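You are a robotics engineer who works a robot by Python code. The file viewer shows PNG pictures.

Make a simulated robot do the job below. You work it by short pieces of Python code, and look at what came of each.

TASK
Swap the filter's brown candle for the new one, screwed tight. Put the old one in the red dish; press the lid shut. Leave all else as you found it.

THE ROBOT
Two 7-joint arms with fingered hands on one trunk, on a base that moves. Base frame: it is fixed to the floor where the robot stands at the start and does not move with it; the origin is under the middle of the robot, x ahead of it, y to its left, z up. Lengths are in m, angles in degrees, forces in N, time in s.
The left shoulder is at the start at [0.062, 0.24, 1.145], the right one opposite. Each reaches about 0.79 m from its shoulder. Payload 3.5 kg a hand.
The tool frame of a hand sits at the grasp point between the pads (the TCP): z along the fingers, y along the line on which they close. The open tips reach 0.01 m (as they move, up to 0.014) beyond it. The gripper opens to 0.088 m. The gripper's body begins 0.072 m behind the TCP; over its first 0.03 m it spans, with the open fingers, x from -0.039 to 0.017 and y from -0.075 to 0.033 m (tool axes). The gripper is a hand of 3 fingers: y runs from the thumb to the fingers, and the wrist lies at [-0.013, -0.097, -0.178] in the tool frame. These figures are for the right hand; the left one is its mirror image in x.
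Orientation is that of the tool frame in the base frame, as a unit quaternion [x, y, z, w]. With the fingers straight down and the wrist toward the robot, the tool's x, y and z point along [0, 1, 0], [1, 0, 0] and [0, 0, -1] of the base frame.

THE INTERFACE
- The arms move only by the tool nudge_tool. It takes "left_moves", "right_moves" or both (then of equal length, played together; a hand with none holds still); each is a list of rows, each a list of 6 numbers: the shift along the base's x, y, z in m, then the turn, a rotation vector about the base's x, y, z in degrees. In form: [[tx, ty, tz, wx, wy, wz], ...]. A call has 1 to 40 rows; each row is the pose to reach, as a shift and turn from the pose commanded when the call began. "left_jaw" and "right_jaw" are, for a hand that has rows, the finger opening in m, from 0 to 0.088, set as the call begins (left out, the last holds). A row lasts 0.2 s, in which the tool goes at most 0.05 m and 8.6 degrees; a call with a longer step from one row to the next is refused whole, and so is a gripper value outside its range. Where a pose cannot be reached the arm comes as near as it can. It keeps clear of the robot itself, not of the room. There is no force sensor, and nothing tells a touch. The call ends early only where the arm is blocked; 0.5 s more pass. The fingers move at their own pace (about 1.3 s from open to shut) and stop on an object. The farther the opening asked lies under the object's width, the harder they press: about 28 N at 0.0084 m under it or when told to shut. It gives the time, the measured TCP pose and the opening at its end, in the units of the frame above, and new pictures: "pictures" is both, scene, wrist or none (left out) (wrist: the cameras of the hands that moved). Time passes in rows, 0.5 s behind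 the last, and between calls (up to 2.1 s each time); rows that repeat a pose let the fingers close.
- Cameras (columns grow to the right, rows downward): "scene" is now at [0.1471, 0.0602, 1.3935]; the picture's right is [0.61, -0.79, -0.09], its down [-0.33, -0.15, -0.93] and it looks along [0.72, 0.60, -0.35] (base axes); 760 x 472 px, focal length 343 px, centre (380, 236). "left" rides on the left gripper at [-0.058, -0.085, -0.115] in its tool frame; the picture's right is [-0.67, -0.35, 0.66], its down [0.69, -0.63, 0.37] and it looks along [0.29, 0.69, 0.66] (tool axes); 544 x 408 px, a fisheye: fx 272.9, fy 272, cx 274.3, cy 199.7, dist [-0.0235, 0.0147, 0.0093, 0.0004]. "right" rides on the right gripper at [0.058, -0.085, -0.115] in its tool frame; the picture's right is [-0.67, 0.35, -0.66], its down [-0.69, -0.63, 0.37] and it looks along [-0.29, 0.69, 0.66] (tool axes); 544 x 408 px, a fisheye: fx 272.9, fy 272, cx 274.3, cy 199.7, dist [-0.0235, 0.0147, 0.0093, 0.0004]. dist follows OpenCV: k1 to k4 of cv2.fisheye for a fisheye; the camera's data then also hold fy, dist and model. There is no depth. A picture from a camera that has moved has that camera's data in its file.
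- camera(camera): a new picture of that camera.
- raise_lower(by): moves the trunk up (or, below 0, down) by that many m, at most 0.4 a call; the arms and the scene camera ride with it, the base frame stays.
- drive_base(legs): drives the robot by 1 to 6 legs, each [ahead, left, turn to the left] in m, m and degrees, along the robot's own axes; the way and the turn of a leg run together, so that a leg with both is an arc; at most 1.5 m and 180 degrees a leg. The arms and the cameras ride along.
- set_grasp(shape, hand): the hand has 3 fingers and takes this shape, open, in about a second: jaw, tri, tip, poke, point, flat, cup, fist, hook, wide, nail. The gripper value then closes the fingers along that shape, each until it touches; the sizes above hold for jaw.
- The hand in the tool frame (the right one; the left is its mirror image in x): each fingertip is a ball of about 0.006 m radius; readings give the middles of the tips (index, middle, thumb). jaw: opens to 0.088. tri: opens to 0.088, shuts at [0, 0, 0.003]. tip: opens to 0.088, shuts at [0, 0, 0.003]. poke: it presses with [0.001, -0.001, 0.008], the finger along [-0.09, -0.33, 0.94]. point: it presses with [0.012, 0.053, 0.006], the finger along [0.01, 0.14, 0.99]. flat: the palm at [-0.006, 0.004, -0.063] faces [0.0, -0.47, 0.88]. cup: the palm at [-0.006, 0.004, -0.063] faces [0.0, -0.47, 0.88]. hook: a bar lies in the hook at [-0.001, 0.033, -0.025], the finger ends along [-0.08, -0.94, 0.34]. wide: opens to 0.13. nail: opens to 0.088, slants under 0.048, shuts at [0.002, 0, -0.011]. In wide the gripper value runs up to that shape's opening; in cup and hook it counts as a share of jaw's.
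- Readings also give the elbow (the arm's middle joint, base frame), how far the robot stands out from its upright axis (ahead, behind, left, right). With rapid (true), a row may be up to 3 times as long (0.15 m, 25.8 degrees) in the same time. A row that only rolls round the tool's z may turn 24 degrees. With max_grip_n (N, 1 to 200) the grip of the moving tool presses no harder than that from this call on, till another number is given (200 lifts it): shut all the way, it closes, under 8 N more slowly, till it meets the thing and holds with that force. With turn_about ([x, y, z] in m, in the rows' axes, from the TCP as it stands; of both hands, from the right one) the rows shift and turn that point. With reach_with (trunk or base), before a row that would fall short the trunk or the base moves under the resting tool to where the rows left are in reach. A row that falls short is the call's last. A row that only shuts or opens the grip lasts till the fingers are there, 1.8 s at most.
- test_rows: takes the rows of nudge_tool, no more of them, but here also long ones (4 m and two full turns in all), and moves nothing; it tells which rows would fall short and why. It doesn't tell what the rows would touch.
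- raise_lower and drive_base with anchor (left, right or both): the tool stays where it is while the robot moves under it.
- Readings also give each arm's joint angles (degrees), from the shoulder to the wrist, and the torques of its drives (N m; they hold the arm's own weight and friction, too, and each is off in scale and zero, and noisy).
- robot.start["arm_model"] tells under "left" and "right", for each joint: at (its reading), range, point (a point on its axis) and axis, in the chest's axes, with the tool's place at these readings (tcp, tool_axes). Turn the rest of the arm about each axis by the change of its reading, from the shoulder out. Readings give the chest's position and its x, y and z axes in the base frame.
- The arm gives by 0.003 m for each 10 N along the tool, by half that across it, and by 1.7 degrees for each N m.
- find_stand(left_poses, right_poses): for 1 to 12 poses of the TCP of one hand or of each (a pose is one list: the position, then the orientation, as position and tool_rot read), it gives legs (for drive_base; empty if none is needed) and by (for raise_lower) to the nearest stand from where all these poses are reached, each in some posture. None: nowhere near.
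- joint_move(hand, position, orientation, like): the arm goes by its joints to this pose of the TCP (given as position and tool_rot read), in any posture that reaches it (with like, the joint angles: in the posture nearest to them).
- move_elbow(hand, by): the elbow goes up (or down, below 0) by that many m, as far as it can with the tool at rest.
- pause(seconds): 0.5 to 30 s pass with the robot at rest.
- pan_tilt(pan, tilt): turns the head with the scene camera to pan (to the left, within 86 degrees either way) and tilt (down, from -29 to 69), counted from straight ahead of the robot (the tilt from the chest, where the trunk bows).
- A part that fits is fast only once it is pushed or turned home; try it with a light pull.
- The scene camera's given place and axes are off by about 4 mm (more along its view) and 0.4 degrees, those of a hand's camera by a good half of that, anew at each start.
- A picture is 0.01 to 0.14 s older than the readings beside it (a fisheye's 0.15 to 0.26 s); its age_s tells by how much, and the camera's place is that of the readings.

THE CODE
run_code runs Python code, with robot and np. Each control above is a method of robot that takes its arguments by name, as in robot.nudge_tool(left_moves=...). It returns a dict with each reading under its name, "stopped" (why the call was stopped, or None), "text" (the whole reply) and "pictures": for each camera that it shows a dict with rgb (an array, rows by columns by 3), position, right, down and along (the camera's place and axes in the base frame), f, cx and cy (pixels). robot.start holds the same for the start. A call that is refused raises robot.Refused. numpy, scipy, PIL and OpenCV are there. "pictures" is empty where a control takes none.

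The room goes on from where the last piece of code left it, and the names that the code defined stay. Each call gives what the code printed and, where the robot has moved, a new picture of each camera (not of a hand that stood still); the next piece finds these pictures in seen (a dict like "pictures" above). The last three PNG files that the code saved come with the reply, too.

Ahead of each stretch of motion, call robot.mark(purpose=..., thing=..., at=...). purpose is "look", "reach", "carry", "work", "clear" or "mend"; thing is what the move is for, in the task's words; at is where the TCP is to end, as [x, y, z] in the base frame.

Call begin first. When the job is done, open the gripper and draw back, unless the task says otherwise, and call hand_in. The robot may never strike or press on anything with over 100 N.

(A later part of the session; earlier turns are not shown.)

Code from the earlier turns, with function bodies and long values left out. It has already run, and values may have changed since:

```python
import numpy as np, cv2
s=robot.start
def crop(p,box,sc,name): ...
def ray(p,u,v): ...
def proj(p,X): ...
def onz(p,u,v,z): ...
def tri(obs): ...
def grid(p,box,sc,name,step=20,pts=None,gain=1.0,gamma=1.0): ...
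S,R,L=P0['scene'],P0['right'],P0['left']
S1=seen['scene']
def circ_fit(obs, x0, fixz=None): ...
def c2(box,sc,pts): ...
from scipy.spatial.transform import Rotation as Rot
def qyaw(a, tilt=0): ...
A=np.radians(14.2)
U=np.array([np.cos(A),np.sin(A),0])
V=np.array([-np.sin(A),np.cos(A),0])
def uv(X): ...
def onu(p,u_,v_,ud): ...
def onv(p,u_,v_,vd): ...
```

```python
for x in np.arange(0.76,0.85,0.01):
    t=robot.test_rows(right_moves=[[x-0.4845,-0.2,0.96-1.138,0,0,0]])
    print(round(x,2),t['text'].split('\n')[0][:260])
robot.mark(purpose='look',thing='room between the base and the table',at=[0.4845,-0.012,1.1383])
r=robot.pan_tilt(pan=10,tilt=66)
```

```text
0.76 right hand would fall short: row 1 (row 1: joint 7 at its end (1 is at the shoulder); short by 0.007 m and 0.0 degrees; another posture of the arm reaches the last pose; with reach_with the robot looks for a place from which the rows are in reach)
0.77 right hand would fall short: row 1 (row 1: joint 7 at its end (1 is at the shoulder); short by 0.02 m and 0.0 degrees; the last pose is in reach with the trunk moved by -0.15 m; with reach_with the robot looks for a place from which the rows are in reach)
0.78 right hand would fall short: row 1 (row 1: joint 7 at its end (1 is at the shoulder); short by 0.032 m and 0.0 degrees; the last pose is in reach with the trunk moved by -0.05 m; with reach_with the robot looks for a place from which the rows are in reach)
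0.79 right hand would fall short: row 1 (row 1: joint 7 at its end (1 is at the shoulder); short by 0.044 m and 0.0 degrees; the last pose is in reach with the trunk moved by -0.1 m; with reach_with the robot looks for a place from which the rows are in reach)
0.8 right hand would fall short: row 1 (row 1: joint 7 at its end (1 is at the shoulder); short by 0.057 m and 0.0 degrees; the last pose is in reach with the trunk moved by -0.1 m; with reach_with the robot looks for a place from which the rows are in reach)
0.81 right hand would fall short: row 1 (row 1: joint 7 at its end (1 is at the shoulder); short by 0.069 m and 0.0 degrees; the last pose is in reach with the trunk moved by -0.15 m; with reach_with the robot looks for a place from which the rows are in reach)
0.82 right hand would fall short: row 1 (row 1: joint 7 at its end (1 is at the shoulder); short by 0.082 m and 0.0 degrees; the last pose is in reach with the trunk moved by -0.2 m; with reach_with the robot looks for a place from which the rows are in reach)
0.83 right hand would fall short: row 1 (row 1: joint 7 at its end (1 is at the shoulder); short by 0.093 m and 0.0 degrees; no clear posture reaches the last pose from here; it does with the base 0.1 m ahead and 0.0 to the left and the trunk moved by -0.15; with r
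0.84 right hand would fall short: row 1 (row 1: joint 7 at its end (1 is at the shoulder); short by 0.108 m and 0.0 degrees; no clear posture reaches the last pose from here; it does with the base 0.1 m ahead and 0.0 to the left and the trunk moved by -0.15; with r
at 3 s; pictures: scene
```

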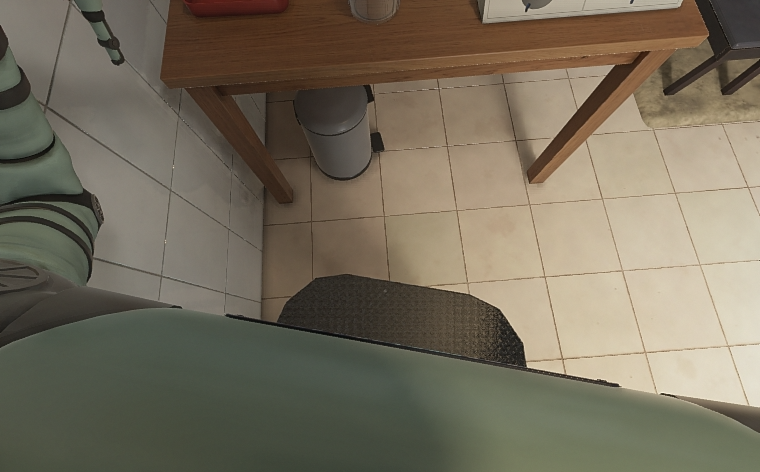

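```python
S2=seen['scene']
print({a:b for a,b in S2.items() if a!='rgb'})
for z in (1.1,1.0,0.9,0.75,0.5,0.3): print(z,[onz(S2,*q_,z).round(3)[:2].tolist() for q_ in [(278,322),(345,274),(470,293),(525,360)]])
print('table FL',tri([(S,341,402),(S1,95,399),(S2,161,79)]), uv(onz(S2,161,79,.745)),uv(onz(S2,708,33,.745)),'bin',uv(onz(S2,340,181,0)),uv(onz(S2,378,150,0.04)),'wall',uv(onz(S2,263,250,0)))
for x in (0.9,1.0,1.05,1.1,1.15,1.2,1.25,1.3):
    print(x,robot.find_stand(right_poses=[[x,-0.24,0.96]+qyaw(0)])['text'].replace('\n',' '), '| both', robot.find_stand(right_poses=[[x,-0.2,0.96]+qyaw(0)],left_poses=[[x,0.2,0.96]+qyaw(0)])['text'].replace('\n',' '))
```

```text
{'position': array([0.1208, 0.0118, 1.3212]), 'right': array([ 0.1702, -0.9851, -0.0235]), 'down': array([-0.9484, -0.1573, -0.2755]), 'along': array([ 0.2677,  0.0691, -0.961 ]), 'f': 342.7, 'cx': 380.0, 'cy': 236.0, 'age_s': 0.116}
1.1 [[0.116, 0.082], [0.153, 0.046], [0.155, -0.035], [0.12, -0.072]]
1.0 [[0.114, 0.113], [0.168, 0.061], [0.17, -0.057], [0.12, -0.11]]
0.9 [[0.112, 0.145], [0.183, 0.077], [0.185, -0.078], [0.119, -0.147]]
0.75 [[0.109, 0.192], [0.205, 0.1], [0.208, -0.11], [0.119, -0.204]]
0.5 [[0.104, 0.271], [0.241, 0.138], [0.246, -0.163], [0.118, -0.299]]
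0.3 [[0.1, 0.334], [0.271, 0.169], [0.277, -0.206], [0.118, -0.374]]
table FL (array([0.5753, 0.5972, 0.6965]), [0.003, 0.001, 0.003]) [0.657 0.405 0.745] [ 0.661 -0.721  0.745] bin [0.755 0.133 0.   ] [ 0.863 -0.037  0.04 ] wall [0.481 0.454 0.   ]
0.9 legs: [[0.225, 0.0, 0.0]] by: -0.1 | both legs: [[0.3, 0.0, 0.0]] by: 0.0
1.0 legs: [[0.375, 0.0, 0.0]] by: 0.0 | both legs: [[0.375, 0.0, 0.0]] by: 0.0
1.05 legs: [[0.375, 0.0, 0.0]] by: -0.1 | both legs: [[0.45, 0.0, 0.0]] by: 0.0
1.1 legs: [[0.45, 0.0, 0.0]] by: -0.1 | both legs: [[0.45, 0.0, 0.0]] by: -0.1
1.15 legs: [[0.525, -0.15, 0.0]] by: -0.1 | both legs: [[0.525, -0.15, 0.0]] by: -0.1
1.2 legs: [[0.525, -0.15, 0.0], [0.0, 0.0, 15.0]] by: 0.0 | both legs: [[0.525, -0.15, 0.0]] by: -0.2
1.25 legs: [[0.525, -0.075, 0.0], [0.0, 0.0, 15.0]] by: -0.1 | both legs: [[0.525, -0.15, 0.0]] by: -0.2
1.3 legs: [[0.525, -0.15, 0.0], [0.0, 0.0, 30.0]] by: -0.1 | both legs: None by: None
at 3 s; pictures: scene
```

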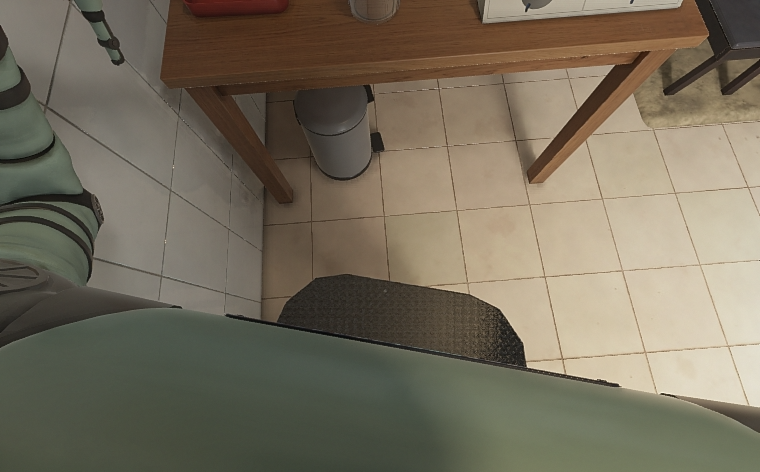

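```python
def T(u,v,z): return (u*U+v*V+np.array([0,0,z]))
AD=14.2
def fs(**k):
    t=robot.find_stand(**k)
    if t['legs'] is None: return None
    x=y=h=0
    if len(t['legs']): x,y=t['legs'][0][:2]; h=sum(l[2] for l in t['legs'])
    return (uv([x,y,0])[:2].tolist(),round(h-AD),t['by'])
for v_ in (0.14,-0.1,-0.3):
  for u_ in (1.2,1.25,1.3,1.35,1.4):
    print(u_,v_,'R',fs(right_poses=[T(u_,v_,1.1).tolist()+qyaw(AD+10)]),'L',fs(left_poses=[T(u_,v_,1.1).tolist()+qyaw(AD-10)]))
print('behind',robot.find_stand(right_poses=[[-1.5,-0.6,1.0]+qyaw(180)])['text'])
```

```text
1.2 0.14 R ([0.419, 0.126], 76, 0.0) L ([0.419, 0.126], -74, 0.0)
1.25 0.14 R ([0.473, 0.035], 76, -0.1) L ([0.419, 0.126], -74, 0.1)
1.3 0.14 R ([0.473, 0.035], 76, -0.1) L ([0.419, 0.126], -74, 0.1)
1.35 0.14 R None L None
1.4 0.14 R None L None
1.2 -0.1 R ([0.455, -0.038], 46, -0.1) L ([0.436, -0.11], -74, 0.0)
1.25 -0.1 R ([0.436, -0.11], 76, 0.1) L ([0.436, -0.11], -74, 0.1)
1.3 -0.1 R ([0.455, -0.038], 46, -0.1) L ([0.436, -0.11], -74, 0.1)
1.35 -0.1 R None L None
1.4 -0.1 R None L None
1.2 -0.3 R ([0.418, -0.183], 46, 0.0) L ([0.418, -0.183], -74, 0.0)
1.25 -0.3 R ([0.435, -0.42], 76, 0.0) L ([0.472, -0.274], -74, -0.1)
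1.3 -0.3 R ([0.472, -0.274], 76, -0.1) L ([0.472, -0.274], -74, -0.1)
1.35 -0.3 R None L None
1.4 -0.3 R None L None
behind legs: [[-0.75, -0.375, 0.0], [0.0, 0.0, -60.0]]
by: 0.0
at 3 s; pictures: scene
```

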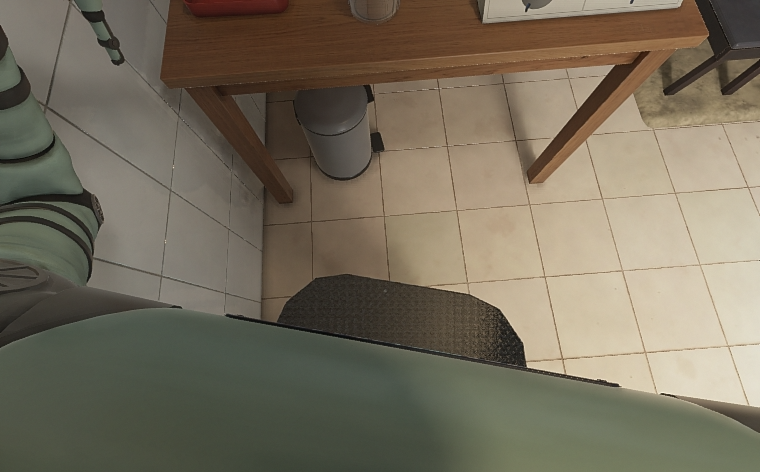

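```python
AM=s['arm_model']
def fkc(hand,q):
    m=AM[hand]; Rm=np.eye(3); t=np.zeros(3); pts=[];axs=[]
    for i in range(7):
        p=np.array(m['point'][i]);a=np.array(m['axis'][i]);a=a/np.linalg.norm(a)
        pts.append(Rm@p+t);axs.append(Rm@a)
        th=np.radians(q[i]-m['at'][i]);K=np.array([[0,-a[2],a[1]],[a[2],0,-a[0]],[-a[1],a[0],0]])
        Ri=np.eye(3)+np.sin(th)*K+(1-np.cos(th))*K@K
        t=Rm@(p-Ri@p)+t;Rm=Rm@Ri
    return Rm@np.array(m['tcp'])+t,Rm@np.array(m['tool_axes']).T,np.array(pts),np.array(axs)
def chest_of(r): return np.array(r['chest position']),np.array(r['chest axes']).T
def fk(hand,q,ch):
    p,Rm,pts,axs=fkc(hand,q);c,C=ch
    return C@p+c,C@Rm,pts@C.T+c,axs@C.T
def ik(hand,pos,Rt,q0,ch,elb=None,it=80,wl=0.0):
    q=np.array(q0,float);rg=np.array(AM[hand]['range'])
    for k in range(it):
        p,Rm,pts,axs=fk(hand,q,ch)
        e=np.r_[pos-p,0.2*Rot.from_matrix(Rt@Rm.T).as_rotvec()]
        J=np.vstack([np.cross(axs,p-pts).T,0.2*axs.T])
        Jp=J.T@np.linalg.inv(J@J.T+1e-4*np.eye(6));dq=Jp@e
        if elb is not None and k<it-10:
            Je=np.cross(axs,pts[3]-pts).T;Je[:,3:]=0
            n=np.linalg.svd(J)[2][-1];g=Je@n
            dq+=n*np.clip(g@(np.array(elb)-pts[3])/(g@g+2e-3)*.5,-.1,.1)
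        m=np.abs(dq).max()
        if m>.3:dq*=.3/m
        q=np.clip(q+np.degrees(dq),rg[:,0]+2,rg[:,1]-2)
        if elb is None and np.linalg.norm(e)<2e-5:break
    p,Rm,pts,axs=fk(hand,q,ch)
    return q,np.linalg.norm(pos-p)+0.2*np.linalg.norm(Rot.from_matrix(Rt@Rm.T).as_rotvec()),pts
ch0=chest_of(s)
for h in ('left','right'):
    p,Rm,pts,axs=fk(h,s[h+'_joint angles'],ch0);print(p.round(4),Rot.from_matrix(Rm).as_quat().round(3),pts.round(3))
for z in (0.97,0.98,0.99): print(z,'white',uv(onz(S1,209,158.5,z)),uv(onz(S,463.5,223,z)),'brown',uv(onz(S1,238.5,157.5,z)),uv(onz(S,489,225.5,z)))
print('pot',uv([1.1812,0.4928,1.0142]))
for du in (0,0.04,0.08,0.12):
  rp=[T(1.26-du,0.144,0.955).tolist()+qyaw(AD+a) for a in (10,30)]
  lp=[T(1.177-du,0.243,1.0).tolist()+qyaw(AD-15,25)]
  print(du,fs(right_poses=rp),fs(left_poses=lp),fs(right_poses=rp,left_poses=lp))
```

```text
[0.4171 0.3712 1.0227] [0.707 0.707 0.001 0.001] [[0.052 0.173 1.144]
 [0.061 0.24  1.145]
 [0.092 0.297 1.082]
 [0.186 0.436 0.952]
 [0.244 0.432 1.028]
 [0.32  0.384 1.2  ]
 [0.353 0.384 1.156]]
[ 0.4799 -0.0127  1.1423] [0.707 0.707 0.001 0.   ] [[ 0.052 -0.173  1.144]
 [ 0.071 -0.23   1.173]
 [ 0.14  -0.26   1.224]
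 [ 0.31  -0.303  1.344]
 [ 0.35  -0.215  1.347]
 [ 0.383 -0.026  1.32 ]
 [ 0.416 -0.026  1.276]]
0.97 white [1.341 0.241 0.97 ] [1.35  0.248 0.97 ] brown [1.327 0.148 0.97 ] [1.337 0.157 0.97 ]
0.98 white [1.312 0.234 0.98 ] [1.322 0.242 0.98 ] brown [1.298 0.144 0.98 ] [1.31  0.154 0.98 ]
0.99 white [1.282 0.227 0.99 ] [1.294 0.237 0.99 ] brown [1.269 0.139 0.99 ] [1.282 0.151 0.99 ]
pot [1.266 0.188 1.014]
0 ([0.473, 0.035], 76, -0.1) ([0.455, -0.038], -14, 0.0) None
0.04 ([0.419, 0.126], 46, -0.1) ([0.4, 0.053], -14, 0.0) ([0.491, 0.108], 1, -0.2)
0.08 ([0.419, 0.126], 46, 0.0) ([0.382, -0.019], -14, 0.0) ([0.473, 0.035], 16, -0.1)
0.12 ([0.4, 0.053], 46, 0.0) ([0.328, 0.072], -14, 0.0) ([0.419, 0.126], 16, -0.2)
at 3 s; pictures: scene
```

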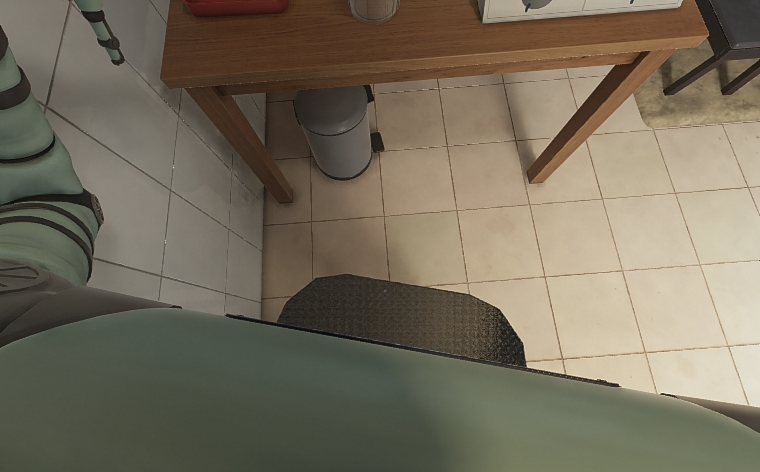

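```python
grid(S2,(270,70,410,200),7,'a.png',gamma=.7,step=10)
grid(S,(220,250,400,420),6,'b.png',gamma=.8,step=10)
robot.mark(purpose='reach',thing='brown candle in the filter',at=[0.4845,-0.012,1.04])
r=robot.raise_lower(by=-0.1)
print(r['text'])
```

```text
clock: 4.8
left_position: [0.4225, 0.3723, 0.9139]
left_tool_rot: [0.707, 0.707, -0.005, -0.003]
left_opening: 0.0877
left_shape: jaw
left_fingertips: [[-0.0052, 0.0486, 0.0025], [0.0092, 0.05, 0.0036], [0.0001, -0.0505, 0.0013]]
left_joint angles: [28.5, 48.2, 32.9, 136.4, 163.4, 163.7, 129.0]
left_joint torques: [6.17, 7.69, 2.46, 1.0, -0.12, -0.07, -0.04]
left_elbow: [0.1974, 0.4637, 0.8506]
right_position: [0.483, -0.0118, 1.0366]
right_tool_rot: [0.707, 0.707, -0.005, -0.003]
right_opening: 0.0876
right_shape: jaw
right_fingertips: [[0.0051, 0.0492, 0.0022], [-0.0093, 0.0502, 0.0033], [-0.0001, -0.0501, 0.0014]]
right_joint angles: [142.3, 51.5, -90.8, 112.7, -118.0, 94.4, -116.5]
right_joint torques: [11.73, 4.39, 7.18, -4.75, -0.58, -0.35, -0.06]
right_elbow: [0.3353, -0.3071, 1.2495]
trunk travel left (down, up): [-0.127, 0.328]
robot x, y, heading: [0.0019, -0.0011, 0.1]
stands out: [0.548, 0.246, 0.539, 0.365]
chest position: [0.0581, 0.0019, 1.0419]
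chest axes: [[0.9601, -0.0003, -0.2796], [-0.0001, 1.0, -0.0016], [0.2796, 0.0016, 0.9601]]
head pan, tilt: [9.9, 65.9]
stopped: the arm was blocked; the commanded pose is now the measured one
at 5 s; pictures: scene, right, left, a.png, b.png
```

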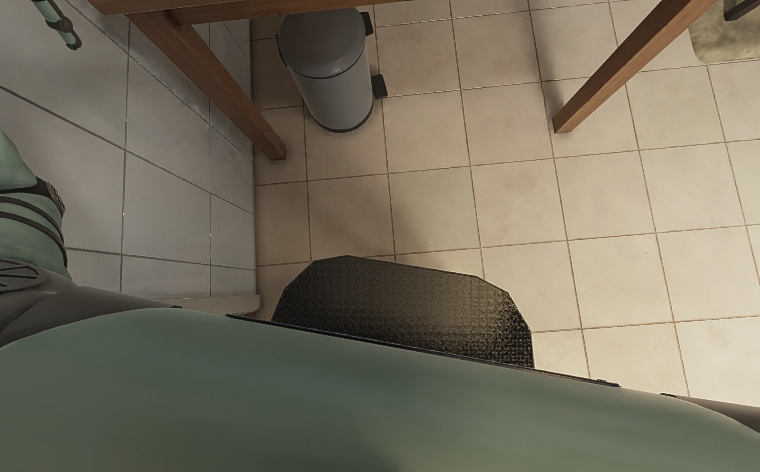

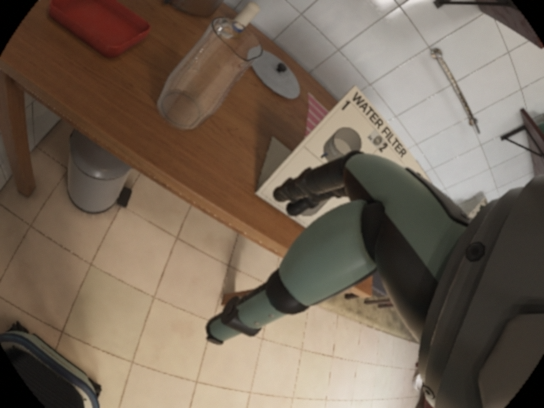

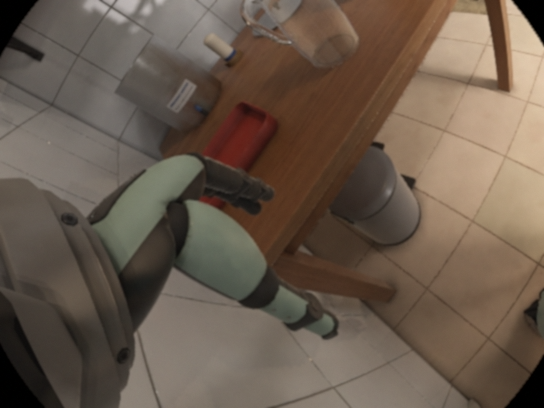

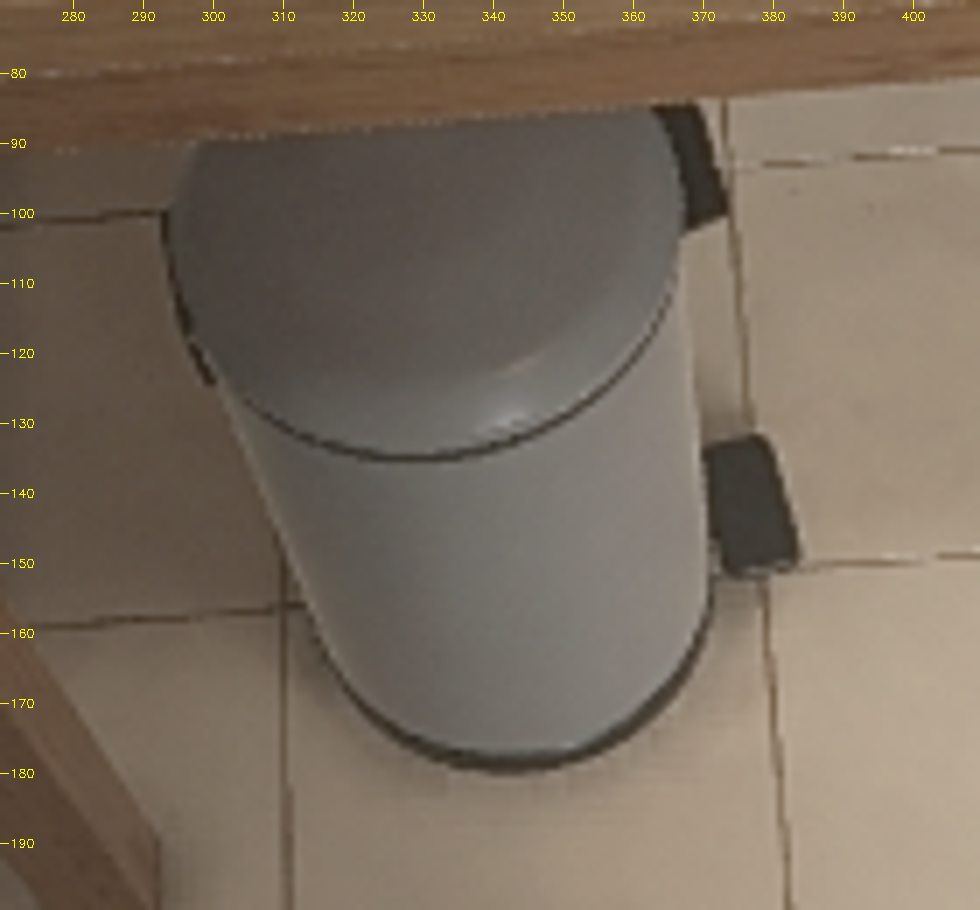

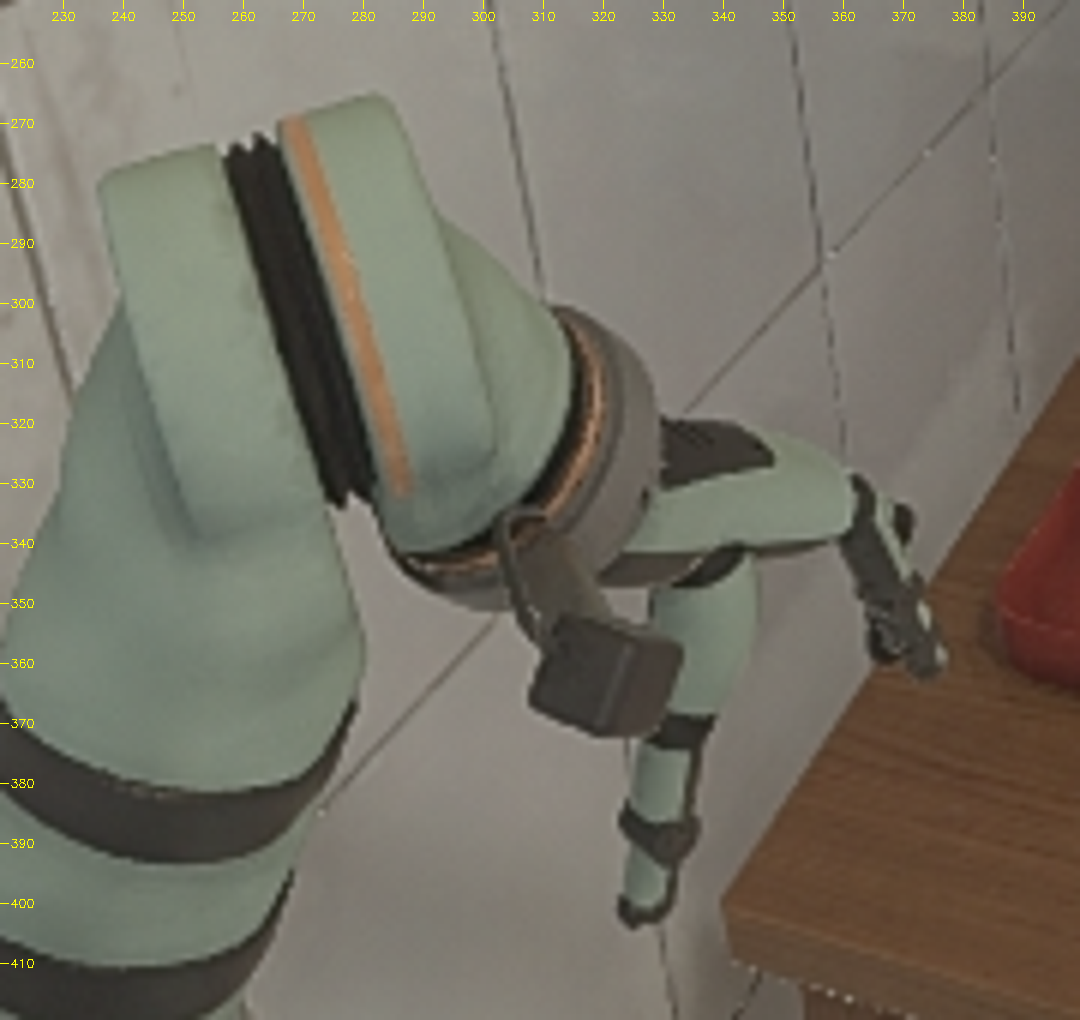

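```python
S3,R3,L3=seen['scene'],seen['right'],seen['left']
r3=r
ch1=chest_of(r)
binb=c2((270,70),7,[(310,630),(355,708),(430,758),(510,773),(600,752),(680,685),(712,612)])
b_=circ_fit([(S2,binb)],[0.8,0.33,0,0.11],fixz=0.0);print('bin',b_,uv([*b_[0][:2],0]))
print('wall floor line',[uv(onz(S3,*p_,0)) for p_ in [(254,160),(256,290),(251,50)]])
print('post',uv(onz(S3,258,297,0)),uv(onz(S3,260,310,0)))
print('black',tri([(S2,345,274),(S3,346,255)]),tri([(S2,470,293),(S3,477,276)]))
# table corner / leg from all views
print('leg foot',uv(onz(S3,283,158,0)),uv(onz(S3,268,160,0)))
grid(R3,(0,0,330,230),4,'a.png',gamma=.8)
grid(L3,(100,0,400,300),4,'b.png',gamma=.8)
```

```text
bin (array([0.8299, 0.3299, 0.0192, 0.1259]), np.float64(0.33)) [0.885 0.116 0.   ]
wall floor line [array([0.683, 0.452, 0.   ]), array([0.204, 0.459, 0.   ]), array([1.133, 0.451, 0.   ])]
post [0.179 0.453 0.   ] [0.134 0.447 0.   ]
black (array([0.2199, 0.1086, 0.6416]), [0.0077, 0.0077]) (array([ 0.2208, -0.1198,  0.656 ]), [0.01, 0.01])
leg foot [0.68  0.343 0.   ] [0.677 0.399 0.   ]
at 5 s; pictures: a.png, b.png
```

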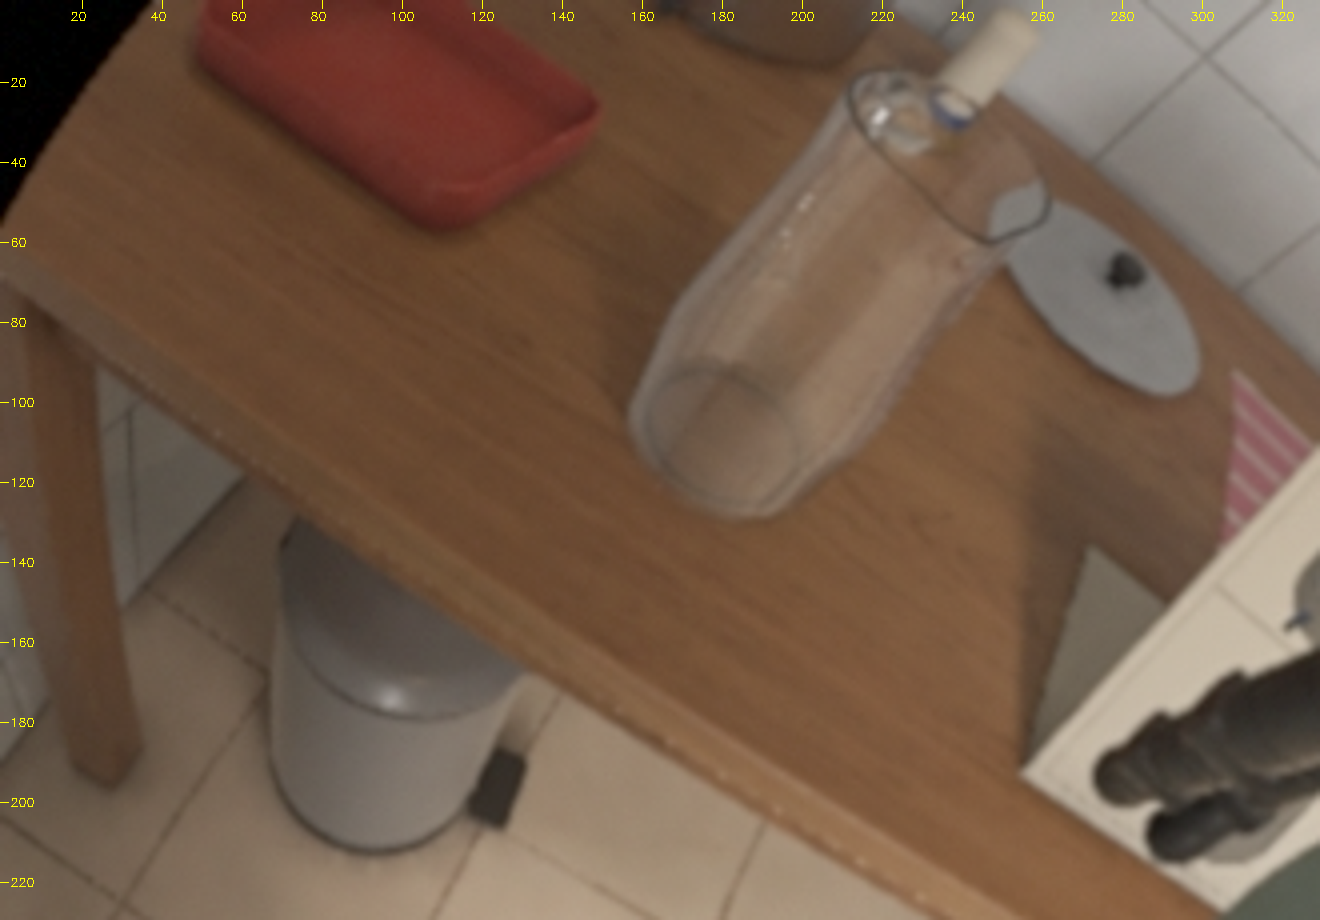

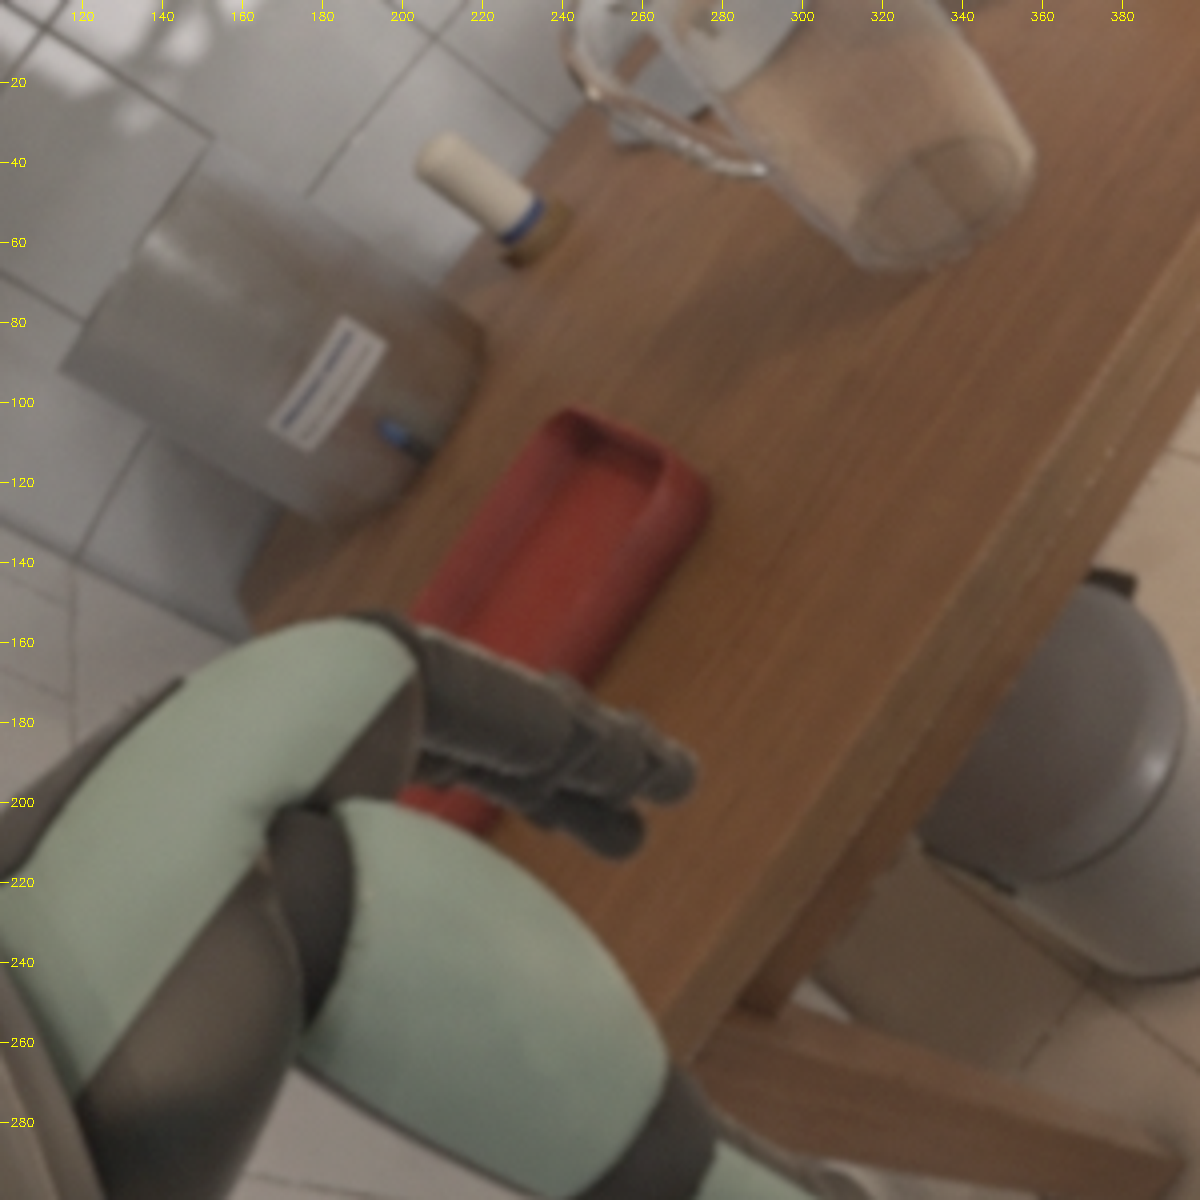

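```python
grid(R3,(0,300,140,408),6,'a.png',gamma=.45)
grid(S3,(140,230,640,400),2.6,'b.png',gamma=.6)
print(S3['position'])
for z in (1.0,0.9,0.8,0.7,0.6,0.5,0.4):
    X=np.array([onz(S3,*q_,z) for q_ in [(272,318),(346,255),(477,276),(534,365)]])
    print(z,X[:,:2].round(3).tolist(),proj(R3,X).round(0).tolist(),proj(L3,X[1:3]).round(0).tolist())
```

```text
[0.1857 0.0123 1.1991]
1.0 [[0.155, 0.08], [0.198, 0.044], [0.198, -0.032], [0.155, -0.069]] [[-277.0, 692.0], [-141.0, 649.0], [32.0, 681.0], [67.0, 743.0]] [[1411.0, -187.0], [1284.0, -260.0]]
0.9 [[0.14, 0.114], [0.204, 0.06], [0.204, -0.055], [0.14, -0.11]] [[-187.0, 518.0], [-70.0, 489.0], [69.0, 547.0], [98.0, 616.0]] [[992.0, 99.0], [989.0, -28.0]]
0.8 [[0.124, 0.147], [0.21, 0.076], [0.21, -0.077], [0.124, -0.15]] [[-142.0, 443.0], [-37.0, 421.0], [87.0, 488.0], [112.0, 559.0]] [[784.0, 201.0], [836.0, 72.0]]
0.7 [[0.109, 0.181], [0.216, 0.092], [0.217, -0.1], [0.109, -0.191]] [[-117.0, 402.0], [-18.0, 384.0], [97.0, 454.0], [120.0, 526.0]] [[683.0, 244.0], [752.0, 122.0]]
0.6 [[0.093, 0.215], [0.222, 0.107], [0.223, -0.122], [0.094, -0.232]] [[-100.0, 377.0], [-6.0, 361.0], [103.0, 433.0], [125.0, 506.0]] [[626.0, 266.0], [702.0, 151.0]]
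0.5 [[0.078, 0.249], [0.228, 0.123], [0.229, -0.145], [0.078, -0.273]] [[-89.0, 360.0], [2.0, 346.0], [108.0, 418.0], [129.0, 491.0]] [[589.0, 280.0], [669.0, 169.0]]
0.4 [[0.062, 0.283], [0.234, 0.139], [0.235, -0.167], [0.063, -0.314]] [[-80.0, 347.0], [8.0, 334.0], [111.0, 407.0], [131.0, 480.0]] [[564.0, 288.0], [646.0, 182.0]]
at 5 s; pictures: a.png, b.png
```

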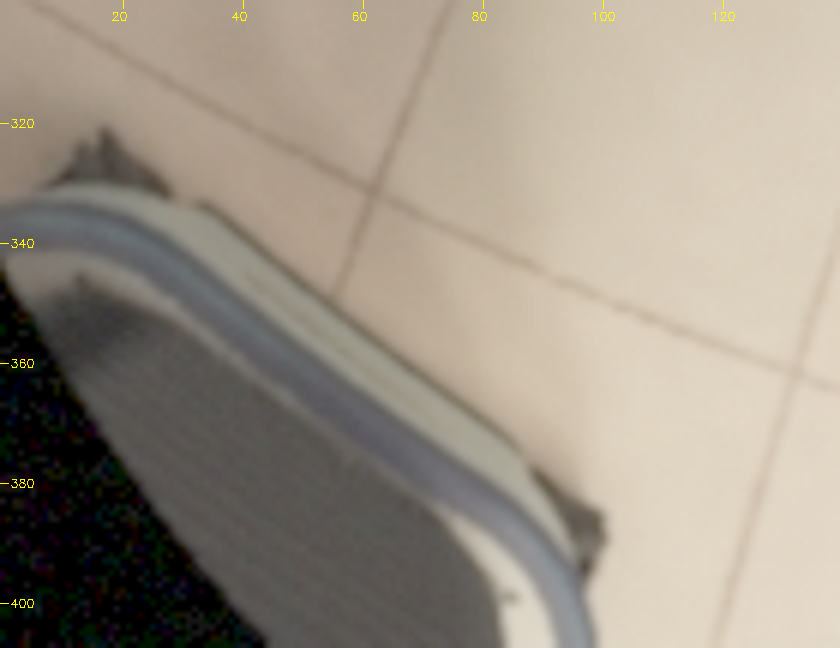

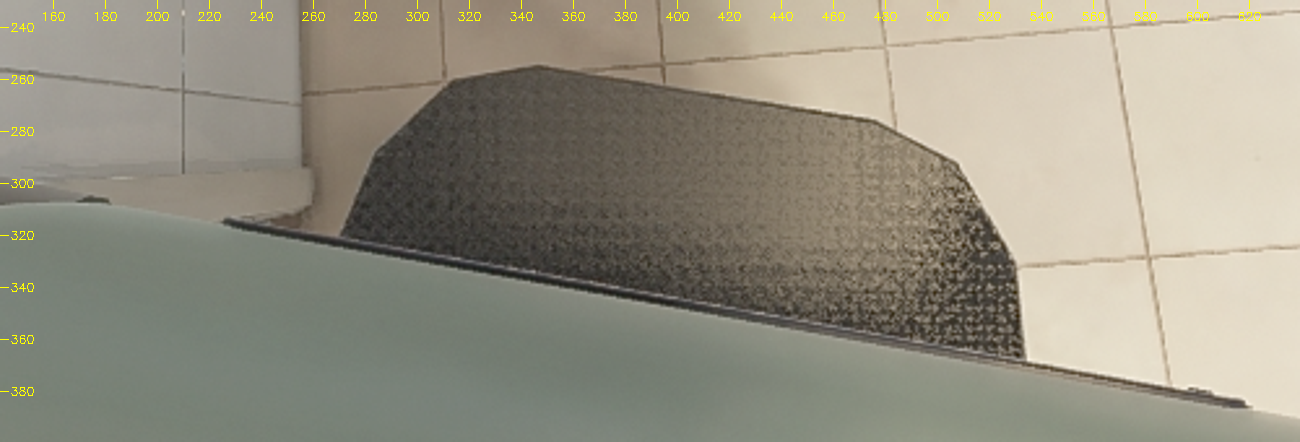

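```python
def chest_at(ub,vb,h,ch=ch1):
    Rz=Rot.from_euler('z',AD+h,degrees=True).as_matrix(); b=T(ub,vb,0)
    return Rz@(ch[0]-np.array([0.002,-0.001,0]))+b,Rz@ch[1]
def RM(yaw,tilt=0,roll=0): return Rot.from_quat(qyaw(AD+yaw,tilt)).as_matrix()@Rot.from_euler('y',roll,degrees=True).as_matrix()
qR=np.array(r3['right_joint angles']);qL=np.array(r3['left_joint angles'])
rng=np.random.default_rng(0)
def sols(hand,pos,Rt,ch,elb,n=12):
    rg=np.array(AM[hand]['range']);out=[]
    for i in range(n):
        q,e,pts=ik(hand,pos,Rt,rng.uniform(rg[:,0]*.7,rg[:,1]*.7),ch,elb=elb,it=60)
        if e<0.002 and not any(np.abs(q-o[0]).max()<8 for o in out): out.append((q,pts))
    return out
for (ub,vb,h) in [(0.478,0.04,28),(0.478,0.04,35)]:
    ch=chest_at(ub,vb,h);print('stand',ub,vb,h)
    for yaw in (-20,25,80):
        for q,pts in sols('right',T(1.265,0.142,0.968),RM(yaw),ch,T(0.95,-0.1,1.25)):
            print(' R',yaw,q.round(0),'sh',uv(pts[1]),'el',uv(pts[3]))
    for tilt in (25,35):
        for q,pts in sols('left',T(1.185,0.25,1.0),RM(-20,tilt),ch,T(0.75,0.27,0.9)):
            print(' L',tilt,q.round(0),'sh',uv(pts[1]),'el',uv(pts[3]))
```

```text
stand 0.478 0.04 28
 R -20 [ 129.   42. -129.   47.  -97.   79. -127.] sh [ 0.687 -0.108  1.058] el [ 0.953 -0.024  1.174]
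 R -20 [  96.   35.  -30.   47.   63. -122.  102.] sh [ 0.69  -0.111  1.047] el [ 0.98  -0.025  1.041]
 R -20 [ 129.   42. -129.   47.  127.  -79.   98.] sh [ 0.687 -0.108  1.058] el [ 0.953 -0.024  1.174]
 R 25 [ 135.   50. -142.   58.  146.  -44.   31.] sh [ 0.686 -0.108  1.06 ] el [ 0.95  -0.07   1.202]
 R 25 [  86.   35.   -6.   57.   62. -109.   47.] sh [ 0.689 -0.112  1.044] el [ 0.982 -0.051  0.996]
 R 25 [ 130.   54. -128.   58.  133.  -50.   39.] sh [ 0.687 -0.108  1.058] el [ 0.96  -0.088  1.186]
 L 25 [101. -11.  25.  41.  33. -72.  -7.] sh [0.47  0.302 1.049] el [0.771 0.294 1.013]
 L 25 [ 133.   13. -133.   41. -162.  -22.  -36.] sh [0.47  0.299 1.059] el [0.752 0.339 1.159]
 L 25 [ 100.   -0.   -5.   41. -162.   66.  147.] sh [0.47  0.302 1.048] el [0.769 0.334 1.015]
 L 25 [ 136.   10. -145.   41. -138.  -25.  -48.] sh [0.469 0.298 1.06 ] el [0.752 0.323 1.165]
 L 35 [ 93. -14.  23.  53.  36. -66. -13.] sh [0.47  0.303 1.046] el [0.762 0.288 0.968]
 L 35 [ 125.   23. -109.   54.  -47.    5.  170.] sh [0.471 0.3   1.057] el [0.745 0.395 1.14 ]
 L 35 [ 98.  17. -45.  53.  72. -41.  15.] sh [0.47  0.302 1.048] el [0.753 0.406 1.018]
stand 0.478 0.04 35
 R -20 [ 133.   55. -134.   61.  122.  -77.  103.] sh [ 0.703 -0.082  1.059] el [ 0.968 -0.034  1.198]
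 R -20 [ 125.   60. -113.   62.  112.  -89.  108.] sh [ 0.704 -0.082  1.057] el [ 0.984 -0.055  1.169]
 R -20 [ 133.   55. -134.   61. -101.   77. -120.] sh [ 0.703 -0.082  1.059] el [ 0.968 -0.035  1.197]
 R 25 [ 139.   63. -145.   69.  -67.   43. -165.] sh [ 0.702 -0.082  1.061] el [ 0.962 -0.081  1.215]
 R 25 [ 139.   63. -145.   69.  135.  -43.   38.] sh [ 0.702 -0.082  1.061] el [ 0.962 -0.081  1.215]
 R 80 [110.  63. -94.  35. 162. -84. -30.] sh [ 0.706 -0.082  1.052] el [ 1.001 -0.075  1.118]
 R 80 [ 124.   56. -145.   35.  -18.   78.   90.] sh [ 0.704 -0.082  1.056] el [ 0.989 -0.048  1.154]
 R 80 [124.  37. 145.  35. -72. -96. -55.] sh [ 0.704 -0.082  1.056] el [0.974 0.021 1.146]
 L 35 [105. -16.  28.  30.  35. -53. -23.] sh [0.439 0.299 1.05 ] el [0.74  0.3   1.024]
 L 35 [ 104.  -12.   14.   30. -162.   51.  135.] sh [0.439 0.299 1.05 ] el [0.74  0.311 1.023]
 L 35 [ 132.   -0. -145.   30.   54.   23.   98.] sh [0.439 0.296 1.059] el [0.733 0.319 1.122]
at 5 s; pictures: none, as the robot has not moved
```

```python
STAND=(0.478,0.04,30)
chF=chest_at(*STAND)
def spheres(hand,q,ch):
    p,Rm,pts,axs=fk(hand,q,ch);sx=1 if hand=='right' else -1
    sh=pts[1];el=pts[3];wr=p+Rm@np.array([-0.013*sx,-0.097,-0.178])
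    out=[('sh',sh,0.08)]
    for t in (.33,.66): out.append(('up',sh+(el-sh)*t,0.062))
    out.append(('el',el,0.065))
    for t in (.33,.66): out.append(('fo',el+(wr-el)*t,0.055))
    out.append(('wr',wr,0.06))
    for n,l,rad in [('fl',[-0.013,-0.062,-0.13],0.052),('palm',[-0.008,-0.02,-0.085],0.035),('cam',[0.058,-0.085,-0.115],0.028),('kn',[0,0.042,-0.045],0.02),('ft',[0,0.05,0],0.01),('tt',[0,-0.05,0],0.01),('th',[0,-0.04,-0.04],0.015)]:
        l=np.array(l)*[sx,1,1];out.append((n,p+Rm@l,rad))
    return out
def boxd(X,lo,hi):
    d=np.maximum(np.maximum(np.array(lo)-X,X-np.array(hi)),0);return np.linalg.norm(d)
def cyld(X,c,r,z0,z1):
    return np.hypot(max(np.hypot(X[0]-c[0],X[1]-c[1])-r,0),max(z0-X[2],X[2]-z1,0))
OBS={'wallL':lambda X:0.452-X[1],'wallB':lambda X:1.44-X[0],'table':lambda X:boxd(X,(0.657,-0.72,0.63),(1.43,0.405,0.745)),
 'jug':lambda X:min(cyld(X,(0.83,-0.047),0.062,0.74,0.955),cyld(X,(0.89,0.015),0.025,0.78,0.945)),
 'card':lambda X:boxd(X,(0.745,-0.70,0.74),(0.93,-0.24,1.05)),'shelf':lambda X:boxd(X,(1.11,-0.6,1.46),(1.45,0.45,1.5)),
 'brk':lambda X:boxd(X,(1.25,0.31,1.32),(1.45,0.35,1.47)),'switch':lambda X:boxd(X,(0.37,0.43,1.22),(0.5,0.46,1.34))}
def clear(hand,q,ch,extra={}):
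    best={}
    for n,X,rad in spheres(hand,q,ch):
        Y=np.array([X@U,X@V,X[2]])
        for k,f in {**OBS,**extra}.items():
            d=f(Y)-rad
            if k not in best or d<best[k][0]: best[k]=(round(float(d),3),n)
    return {k:v for k,v in best.items() if v[0]<0.08}
for pos,yaw,tilt in [((0.93,0.3,1.08),-5,45),((0.98,0.29,1.08),-10,40),((0.98,0.29,1.1),-10,55)]:
    for el in (T(0.55,0.3,0.7),T(0.55,0.38,0.7)):
        q,e,pts=ik('left',T(*pos),RM(yaw,tilt),[60,0,20,100,30,-100,0],chF,elb=el)
        print('L',pos,tilt,q.round(0),round(e,4),'el',uv(pts[3]),clear('left',q,chF))
for pos,yaw in [((1.13,0.0,1.12),25),((1.15,0.03,1.11),25)]:
    for el in (T(0.9,-0.2,1.3),T(0.9,-0.3,1.2)):
        q,e,pts=ik('right',T(*pos),RM(yaw),[130,54,-100,70,120,-60,40],chF,elb=el)
        print('R',pos,q.round(0),round(e,4),'el',uv(pts[3]),clear('right',q,chF))
print('now',clear('left',qL,ch1))
```

```text
L (0.93, 0.3, 1.08) 45 [  66.  -10.   -0.  130.   49. -117.   37.] 0.0 el [0.695 0.317 0.853] {'wallL': (0.062, 'wr'), 'table': (0.043, 'el')}
L (0.93, 0.3, 1.08) 45 [  67.    1.   -6.  130.   53. -114.   47.] 0.0 el [0.688 0.373 0.858] {'wallL': (0.014, 'el'), 'table': (0.048, 'el')}
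L (0.98, 0.29, 1.08) 40 [  73.  -10.    3.  116.   51. -113.   33.] 0.0 el [0.713 0.32  0.879] {'wallL': (0.056, 'wr'), 'table': (0.069, 'el')}
L (0.98, 0.29, 1.08) 40 [  73.    1.   -4.  116.   55. -108.   41.] 0.0 el [0.707 0.371 0.883] {'wallL': (0.016, 'el'), 'table': (0.073, 'el')}
L (0.98, 0.29, 1.1) 55 [ 66. -10.   0. 121.  43. -91.  21.] 0.0 el [0.693 0.319 0.851] {'wallL': (0.054, 'wr'), 'table': (0.041, 'el')}
L (0.98, 0.29, 1.1) 55 [ 66.   1.  -6. 121.  44. -86.  31.] 0.0 el [0.686 0.372 0.855] {'wallL': (0.015, 'el'), 'table': (0.045, 'el')}
R (1.13, 0.0, 1.12) [ 168.   92. -131.   96.  126.  -84.   58.] 0.003 el [ 0.88  -0.273  1.223] {'jug': (0.068, 'sh'), 'card': (0.044, 'up')}
R (1.13, 0.0, 1.12) [ 149.   95. -106.   97.  124.  -92.   63.] 0.0 el [ 0.896 -0.275  1.198] {'jug': (0.061, 'sh'), 'card': (0.038, 'up')}
R (1.15, 0.03, 1.11) [ 168.   83. -140.   92.  128.  -72.   53.] 0.0086 el [ 0.883 -0.237  1.252] {'jug': (0.068, 'sh'), 'card': (0.059, 'up')}
R (1.15, 0.03, 1.11) [ 144.   90. -104.   93.  122.  -88.   62.] 0.0 el [ 0.912 -0.249  1.205] {'jug': (0.059, 'sh'), 'card': (0.046, 'up')}
now {'wallL': (-0.013, 'el')}
at 5 s; pictures: none, as the robot has not moved
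```

```python
def swivel(hand,pos,Rt,q0,ch,n=40,step=6):
    # walk along the self-motion both ways
    rg=np.array(AM[hand]['range']);q,e,pts=ik(hand,pos,Rt,q0,ch);res=[]
    if e>0.002: return res
    for sg in (1,-1):
        qq=q.copy();prev=None;lst=[]
        for i in range(n):
            p,Rm,pts,axs=fk(hand,qq,ch);J=np.vstack([np.cross(axs,p-pts).T,0.2*axs.T]);nv=np.linalg.svd(J)[2][-1]
            if prev is None: nv=nv*np.sign(nv[2])*sg
            elif nv@prev<0: nv=-nv
            prev=nv;q2=qq+nv*step
            if (q2<rg[:,0]+2).any() or (q2>rg[:,1]-2).any():break
            qq,e,pts=ik(hand,pos,Rt,q2,ch,it=6)
            if e>0.002:break
            lst.append(qq.copy())
        res=(res+[q]+lst) if sg==-1 else lst[::-1]
    return res
def show(hand,pos,Rt,q0,ch,every=5):
    sw=swivel(hand,pos,Rt,q0,ch)
    if not sw: print('   none')
    for q in sw[::every]: print('   ',q.round(0),uv(fk(hand,q,ch)[2][3]),clear(hand,q,ch))
q0=[130,60,-110,70,120,-60,40]
for n,pos,yaw in [('new',(1.247,-0.005,0.86),10),('lid',(1.227,-0.209,0.775),0),('lid',(1.227,-0.209,0.775),-30),('lidon',(1.266,0.188,1.06),27),('top',(1.25,0.15,1.14),25),('c70',(1.265,0.142,0.968),70)]:
    print(n,yaw);show('right',T(*pos),RM(yaw),q0,chF,6)
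```

```text
new 10
    [  62.   20.   35.   86.   36. -120.   35.] [ 0.929 -0.047  0.86 ] {'table': (0.05, 'el'), 'jug': (-0.062, 'up'), 'card': (0.062, 'sh')}
    [  55.   35.   17.   86.   55. -118.   52.] [ 0.941 -0.126  0.868] {'table': (0.058, 'el'), 'jug': (-0.046, 'up'), 'card': (0.049, 'el')}
    [  53.   54.   -4.   86.   70. -105.   63.] [ 0.953 -0.199  0.915] {'jug': (-0.002, 'up'), 'card': (-0.018, 'el')}
    [ 59.  71. -28.  86.  79. -89.  69.] [ 0.96  -0.239  0.984] {'jug': (0.022, 'up'), 'card': (-0.035, 'el')}
    [ 73.  81. -55.  87.  84. -74.  72.] [ 0.961 -0.247  1.045] {'jug': (0.04, 'up'), 'card': (-0.034, 'el')}
    [ 92.  84. -83.  87.  87. -63.  73.] [ 0.961 -0.24   1.091] {'jug': (0.044, 'sh'), 'card': (-0.014, 'el')}
    [ 112.   83. -110.   87.   89.  -52.   73.] [ 0.959 -0.224  1.13 ] {'jug': (0.049, 'sh'), 'card': (0.017, 'up')}
    [ 129.   77. -138.   87.   94.  -39.   72.] [ 0.956 -0.194  1.172] {'jug': (0.054, 'sh'), 'card': (0.052, 'up')}
lid 0
    [ 26.  48.  28.  87.  61. -96.  42.] [ 0.868 -0.269  0.846] {'table': (0.02, 'ft'), 'jug': (0.024, 'up'), 'card': (-0.065, 'el')}
    [ 17.  68.  11.  86.  71. -78.  52.] [ 0.866 -0.33   0.921] {'table': (0.02, 'ft'), 'jug': (0.048, 'sh'), 'card': (-0.065, 'el')}
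    [ 17.  87. -10.  86.  77. -58.  59.] [ 0.877 -0.347  1.005] {'table': (0.02, 'ft'), 'jug': (0.048, 'sh'), 'card': (-0.065, 'el')}
    [ 32.  97. -38.  87.  80. -45.  62.] [ 0.889 -0.337  1.058] {'table': (0.02, 'ft'), 'jug': (0.045, 'sh'), 'card': (-0.062, 'up')}
    [ 53. 101. -65.  88.  80. -39.  64.] [ 0.896 -0.327  1.082] {'table': (0.02, 'ft'), 'jug': (0.042, 'sh'), 'card': (-0.046, 'up')}
    [ 77. 102. -92.  89.  79. -34.  66.] [ 0.902 -0.318  1.098] {'table': (0.02, 'ft'), 'jug': (0.042, 'sh'), 'card': (-0.034, 'up')}
    [ 100.  101. -119.   88.   78.  -30.   67.] [ 0.907 -0.308  1.112] {'table': (0.02, 'ft'), 'jug': (0.046, 'sh'), 'card': (-0.021, 'up')}
lid -30
    [  32.   42.   26.   88.   44. -112.   75.] [ 0.882 -0.227  0.832] {'table': (0.02, 'ft'), 'jug': (0.009, 'up'), 'card': (-0.052, 'el')}
    [  26.   61.    8.   88.   60. -103.   91.] [ 0.884 -0.295  0.894] {'table': (0.02, 'ft'), 'jug': (0.033, 'up'), 'card': (-0.065, 'el')}
    [ 27.  80. -13.  88.  70. -88. 100.] [ 0.895 -0.325  0.976] {'table': (0.02, 'ft'), 'jug': (0.046, 'sh'), 'card': (-0.065, 'el')}
    [ 41.  92. -40.  89.  75. -75. 105.] [ 0.907 -0.322  1.037] {'table': (0.02, 'ft'), 'jug': (0.043, 'sh'), 'card': (-0.065, 'el')}
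    [ 61.  96. -68.  90.  76. -67. 108.] [ 0.914 -0.311  1.069] {'table': (0.02, 'ft'), 'jug': (0.041, 'sh'), 'card': (-0.054, 'up')}
    [ 83.  97. -96.  90.  77. -61. 109.] [ 0.921 -0.299  1.092] {'table': (0.02, 'ft'), 'jug': (0.043, 'sh'), 'card': (-0.035, 'up')}
    [ 105.   95. -123.   89.   77.  -55.  111.] [ 0.928 -0.283  1.115] {'table': (0.02, 'ft'), 'jug': (0.047, 'sh'), 'card': (-0.015, 'up')}
lidon 27
    [ 114.   15.   62.   37.  -13. -103.   16.] [0.938 0.069 1.107] {'jug': (0.05, 'sh'), 'card': (0.068, 'sh')}
    [ 109.   20.   40.   37.   12. -108.   26.] [0.952 0.051 1.091] {'jug': (0.048, 'up'), 'card': (0.067, 'sh')}
    [ 105.   27.   16.   36.   37. -111.   35.] [0.966 0.027 1.086] {'jug': (0.045, 'up'), 'card': (0.067, 'sh')}
    [ 105.   34.   -8.   36.   60. -108.   41.] [9.760e-01 1.000e-03 1.092e+00] {'jug': (0.047, 'sh'), 'card': (0.067, 'sh')}
    [ 108.   42.  -35.   37.   82. -101.   45.] [ 0.98  -0.023  1.11 ] {'jug': (0.048, 'sh'), 'card': (0.067, 'sh')}
    [114.  47. -62.  37. 101. -91.  45.] [ 0.978 -0.038  1.136] {'jug': (0.05, 'sh'), 'card': (0.068, 'sh')}
    [122.  49. -90.  37. 120. -80.  41.] [ 0.969 -0.041  1.163] {'jug': (0.052, 'sh'), 'card': (0.068, 'sh')}
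    [ 130.   47. -116.   37.  140.  -71.   35.] [ 0.957 -0.034  1.188] {'jug': (0.055, 'sh'), 'card': (0.069, 'sh')}
top 25
    [ 122.   21.   61.   35.  -10. -113.   22.] [0.936 0.05  1.155] {'jug': (0.052, 'sh'), 'card': (0.068, 'sh')}
    [ 117.   25.   39.   35.   16. -119.   31.] [0.949 0.034 1.142] {'jug': (0.051, 'sh'), 'card': (0.068, 'sh')}
    [ 114.   31.   16.   34.   41. -121.   39.] [0.961 0.013 1.137] {'jug': (0.05, 'sh'), 'card': (0.068, 'sh')}
    [ 113.   39.   -8.   34.   65. -119.   46.] [ 0.969 -0.012  1.141] {'jug': (0.049, 'sh'), 'card': (0.068, 'sh')}
    [ 116.   46.  -35.   34.   87. -111.   48.] [ 0.971 -0.035  1.156] {'jug': (0.05, 'sh'), 'card': (0.068, 'sh')}
    [ 122.   51.  -63.   35.  106. -102.   47.] [ 0.965 -0.05   1.177] {'jug': (0.052, 'sh'), 'card': (0.068, 'sh')}
    [130.  52. -90.  35. 125. -92.  43.] [ 0.955 -0.056  1.201] {'jug': (0.055, 'sh'), 'card': (0.069, 'sh')}
    [ 138.   51. -117.   35.  145.  -83.   37.] [ 0.941 -0.051  1.223] {'jug': (0.057, 'sh'), 'card': (0.07, 'sh')}
c70 70
    [ 108.   22.   81.   35.    2. -113.  -29.] [0.966 0.029 1.075] {'jug': (0.042, 'up'), 'card': (0.067, 'sh')}
    [ 101.   24.   59.   35.   28. -118.  -20.] [0.973 0.015 1.055] {'jug': (0.034, 'up'), 'card': (0.066, 'sh')}
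    [  96.   29.   35.   35.   53. -117.  -12.] [ 0.982 -0.007  1.042] {'jug': (0.027, 'up'), 'card': (0.066, 'sh')}
    [  93.   37.   10.   34.   76. -112.   -7.] [ 0.989 -0.034  1.04 ] {'jug': (0.025, 'up'), 'card': (0.066, 'sh')}
    [  94.   44.  -16.   34.   97. -103.   -7.] [ 0.994 -0.059  1.051] {'jug': (0.031, 'up'), 'card': (0.066, 'sh')}
    [ 98.  51. -43.  35. 117. -93. -10.] [ 0.995 -0.077  1.072] {'jug': (0.039, 'up'), 'card': (0.066, 'sh')}
    [105.  55. -70.  35. 137. -83. -15.] [ 0.993 -0.084  1.097] {'jug': (0.047, 'sh'), 'card': (0.067, 'sh')}
    [113.  56. -97.  35. 157. -76. -22.] [ 0.988 -0.082  1.121] {'jug': (0.049, 'sh'), 'card': (0.068, 'sh')}
at 5 s; pictures: none, as the robot has not moved
```

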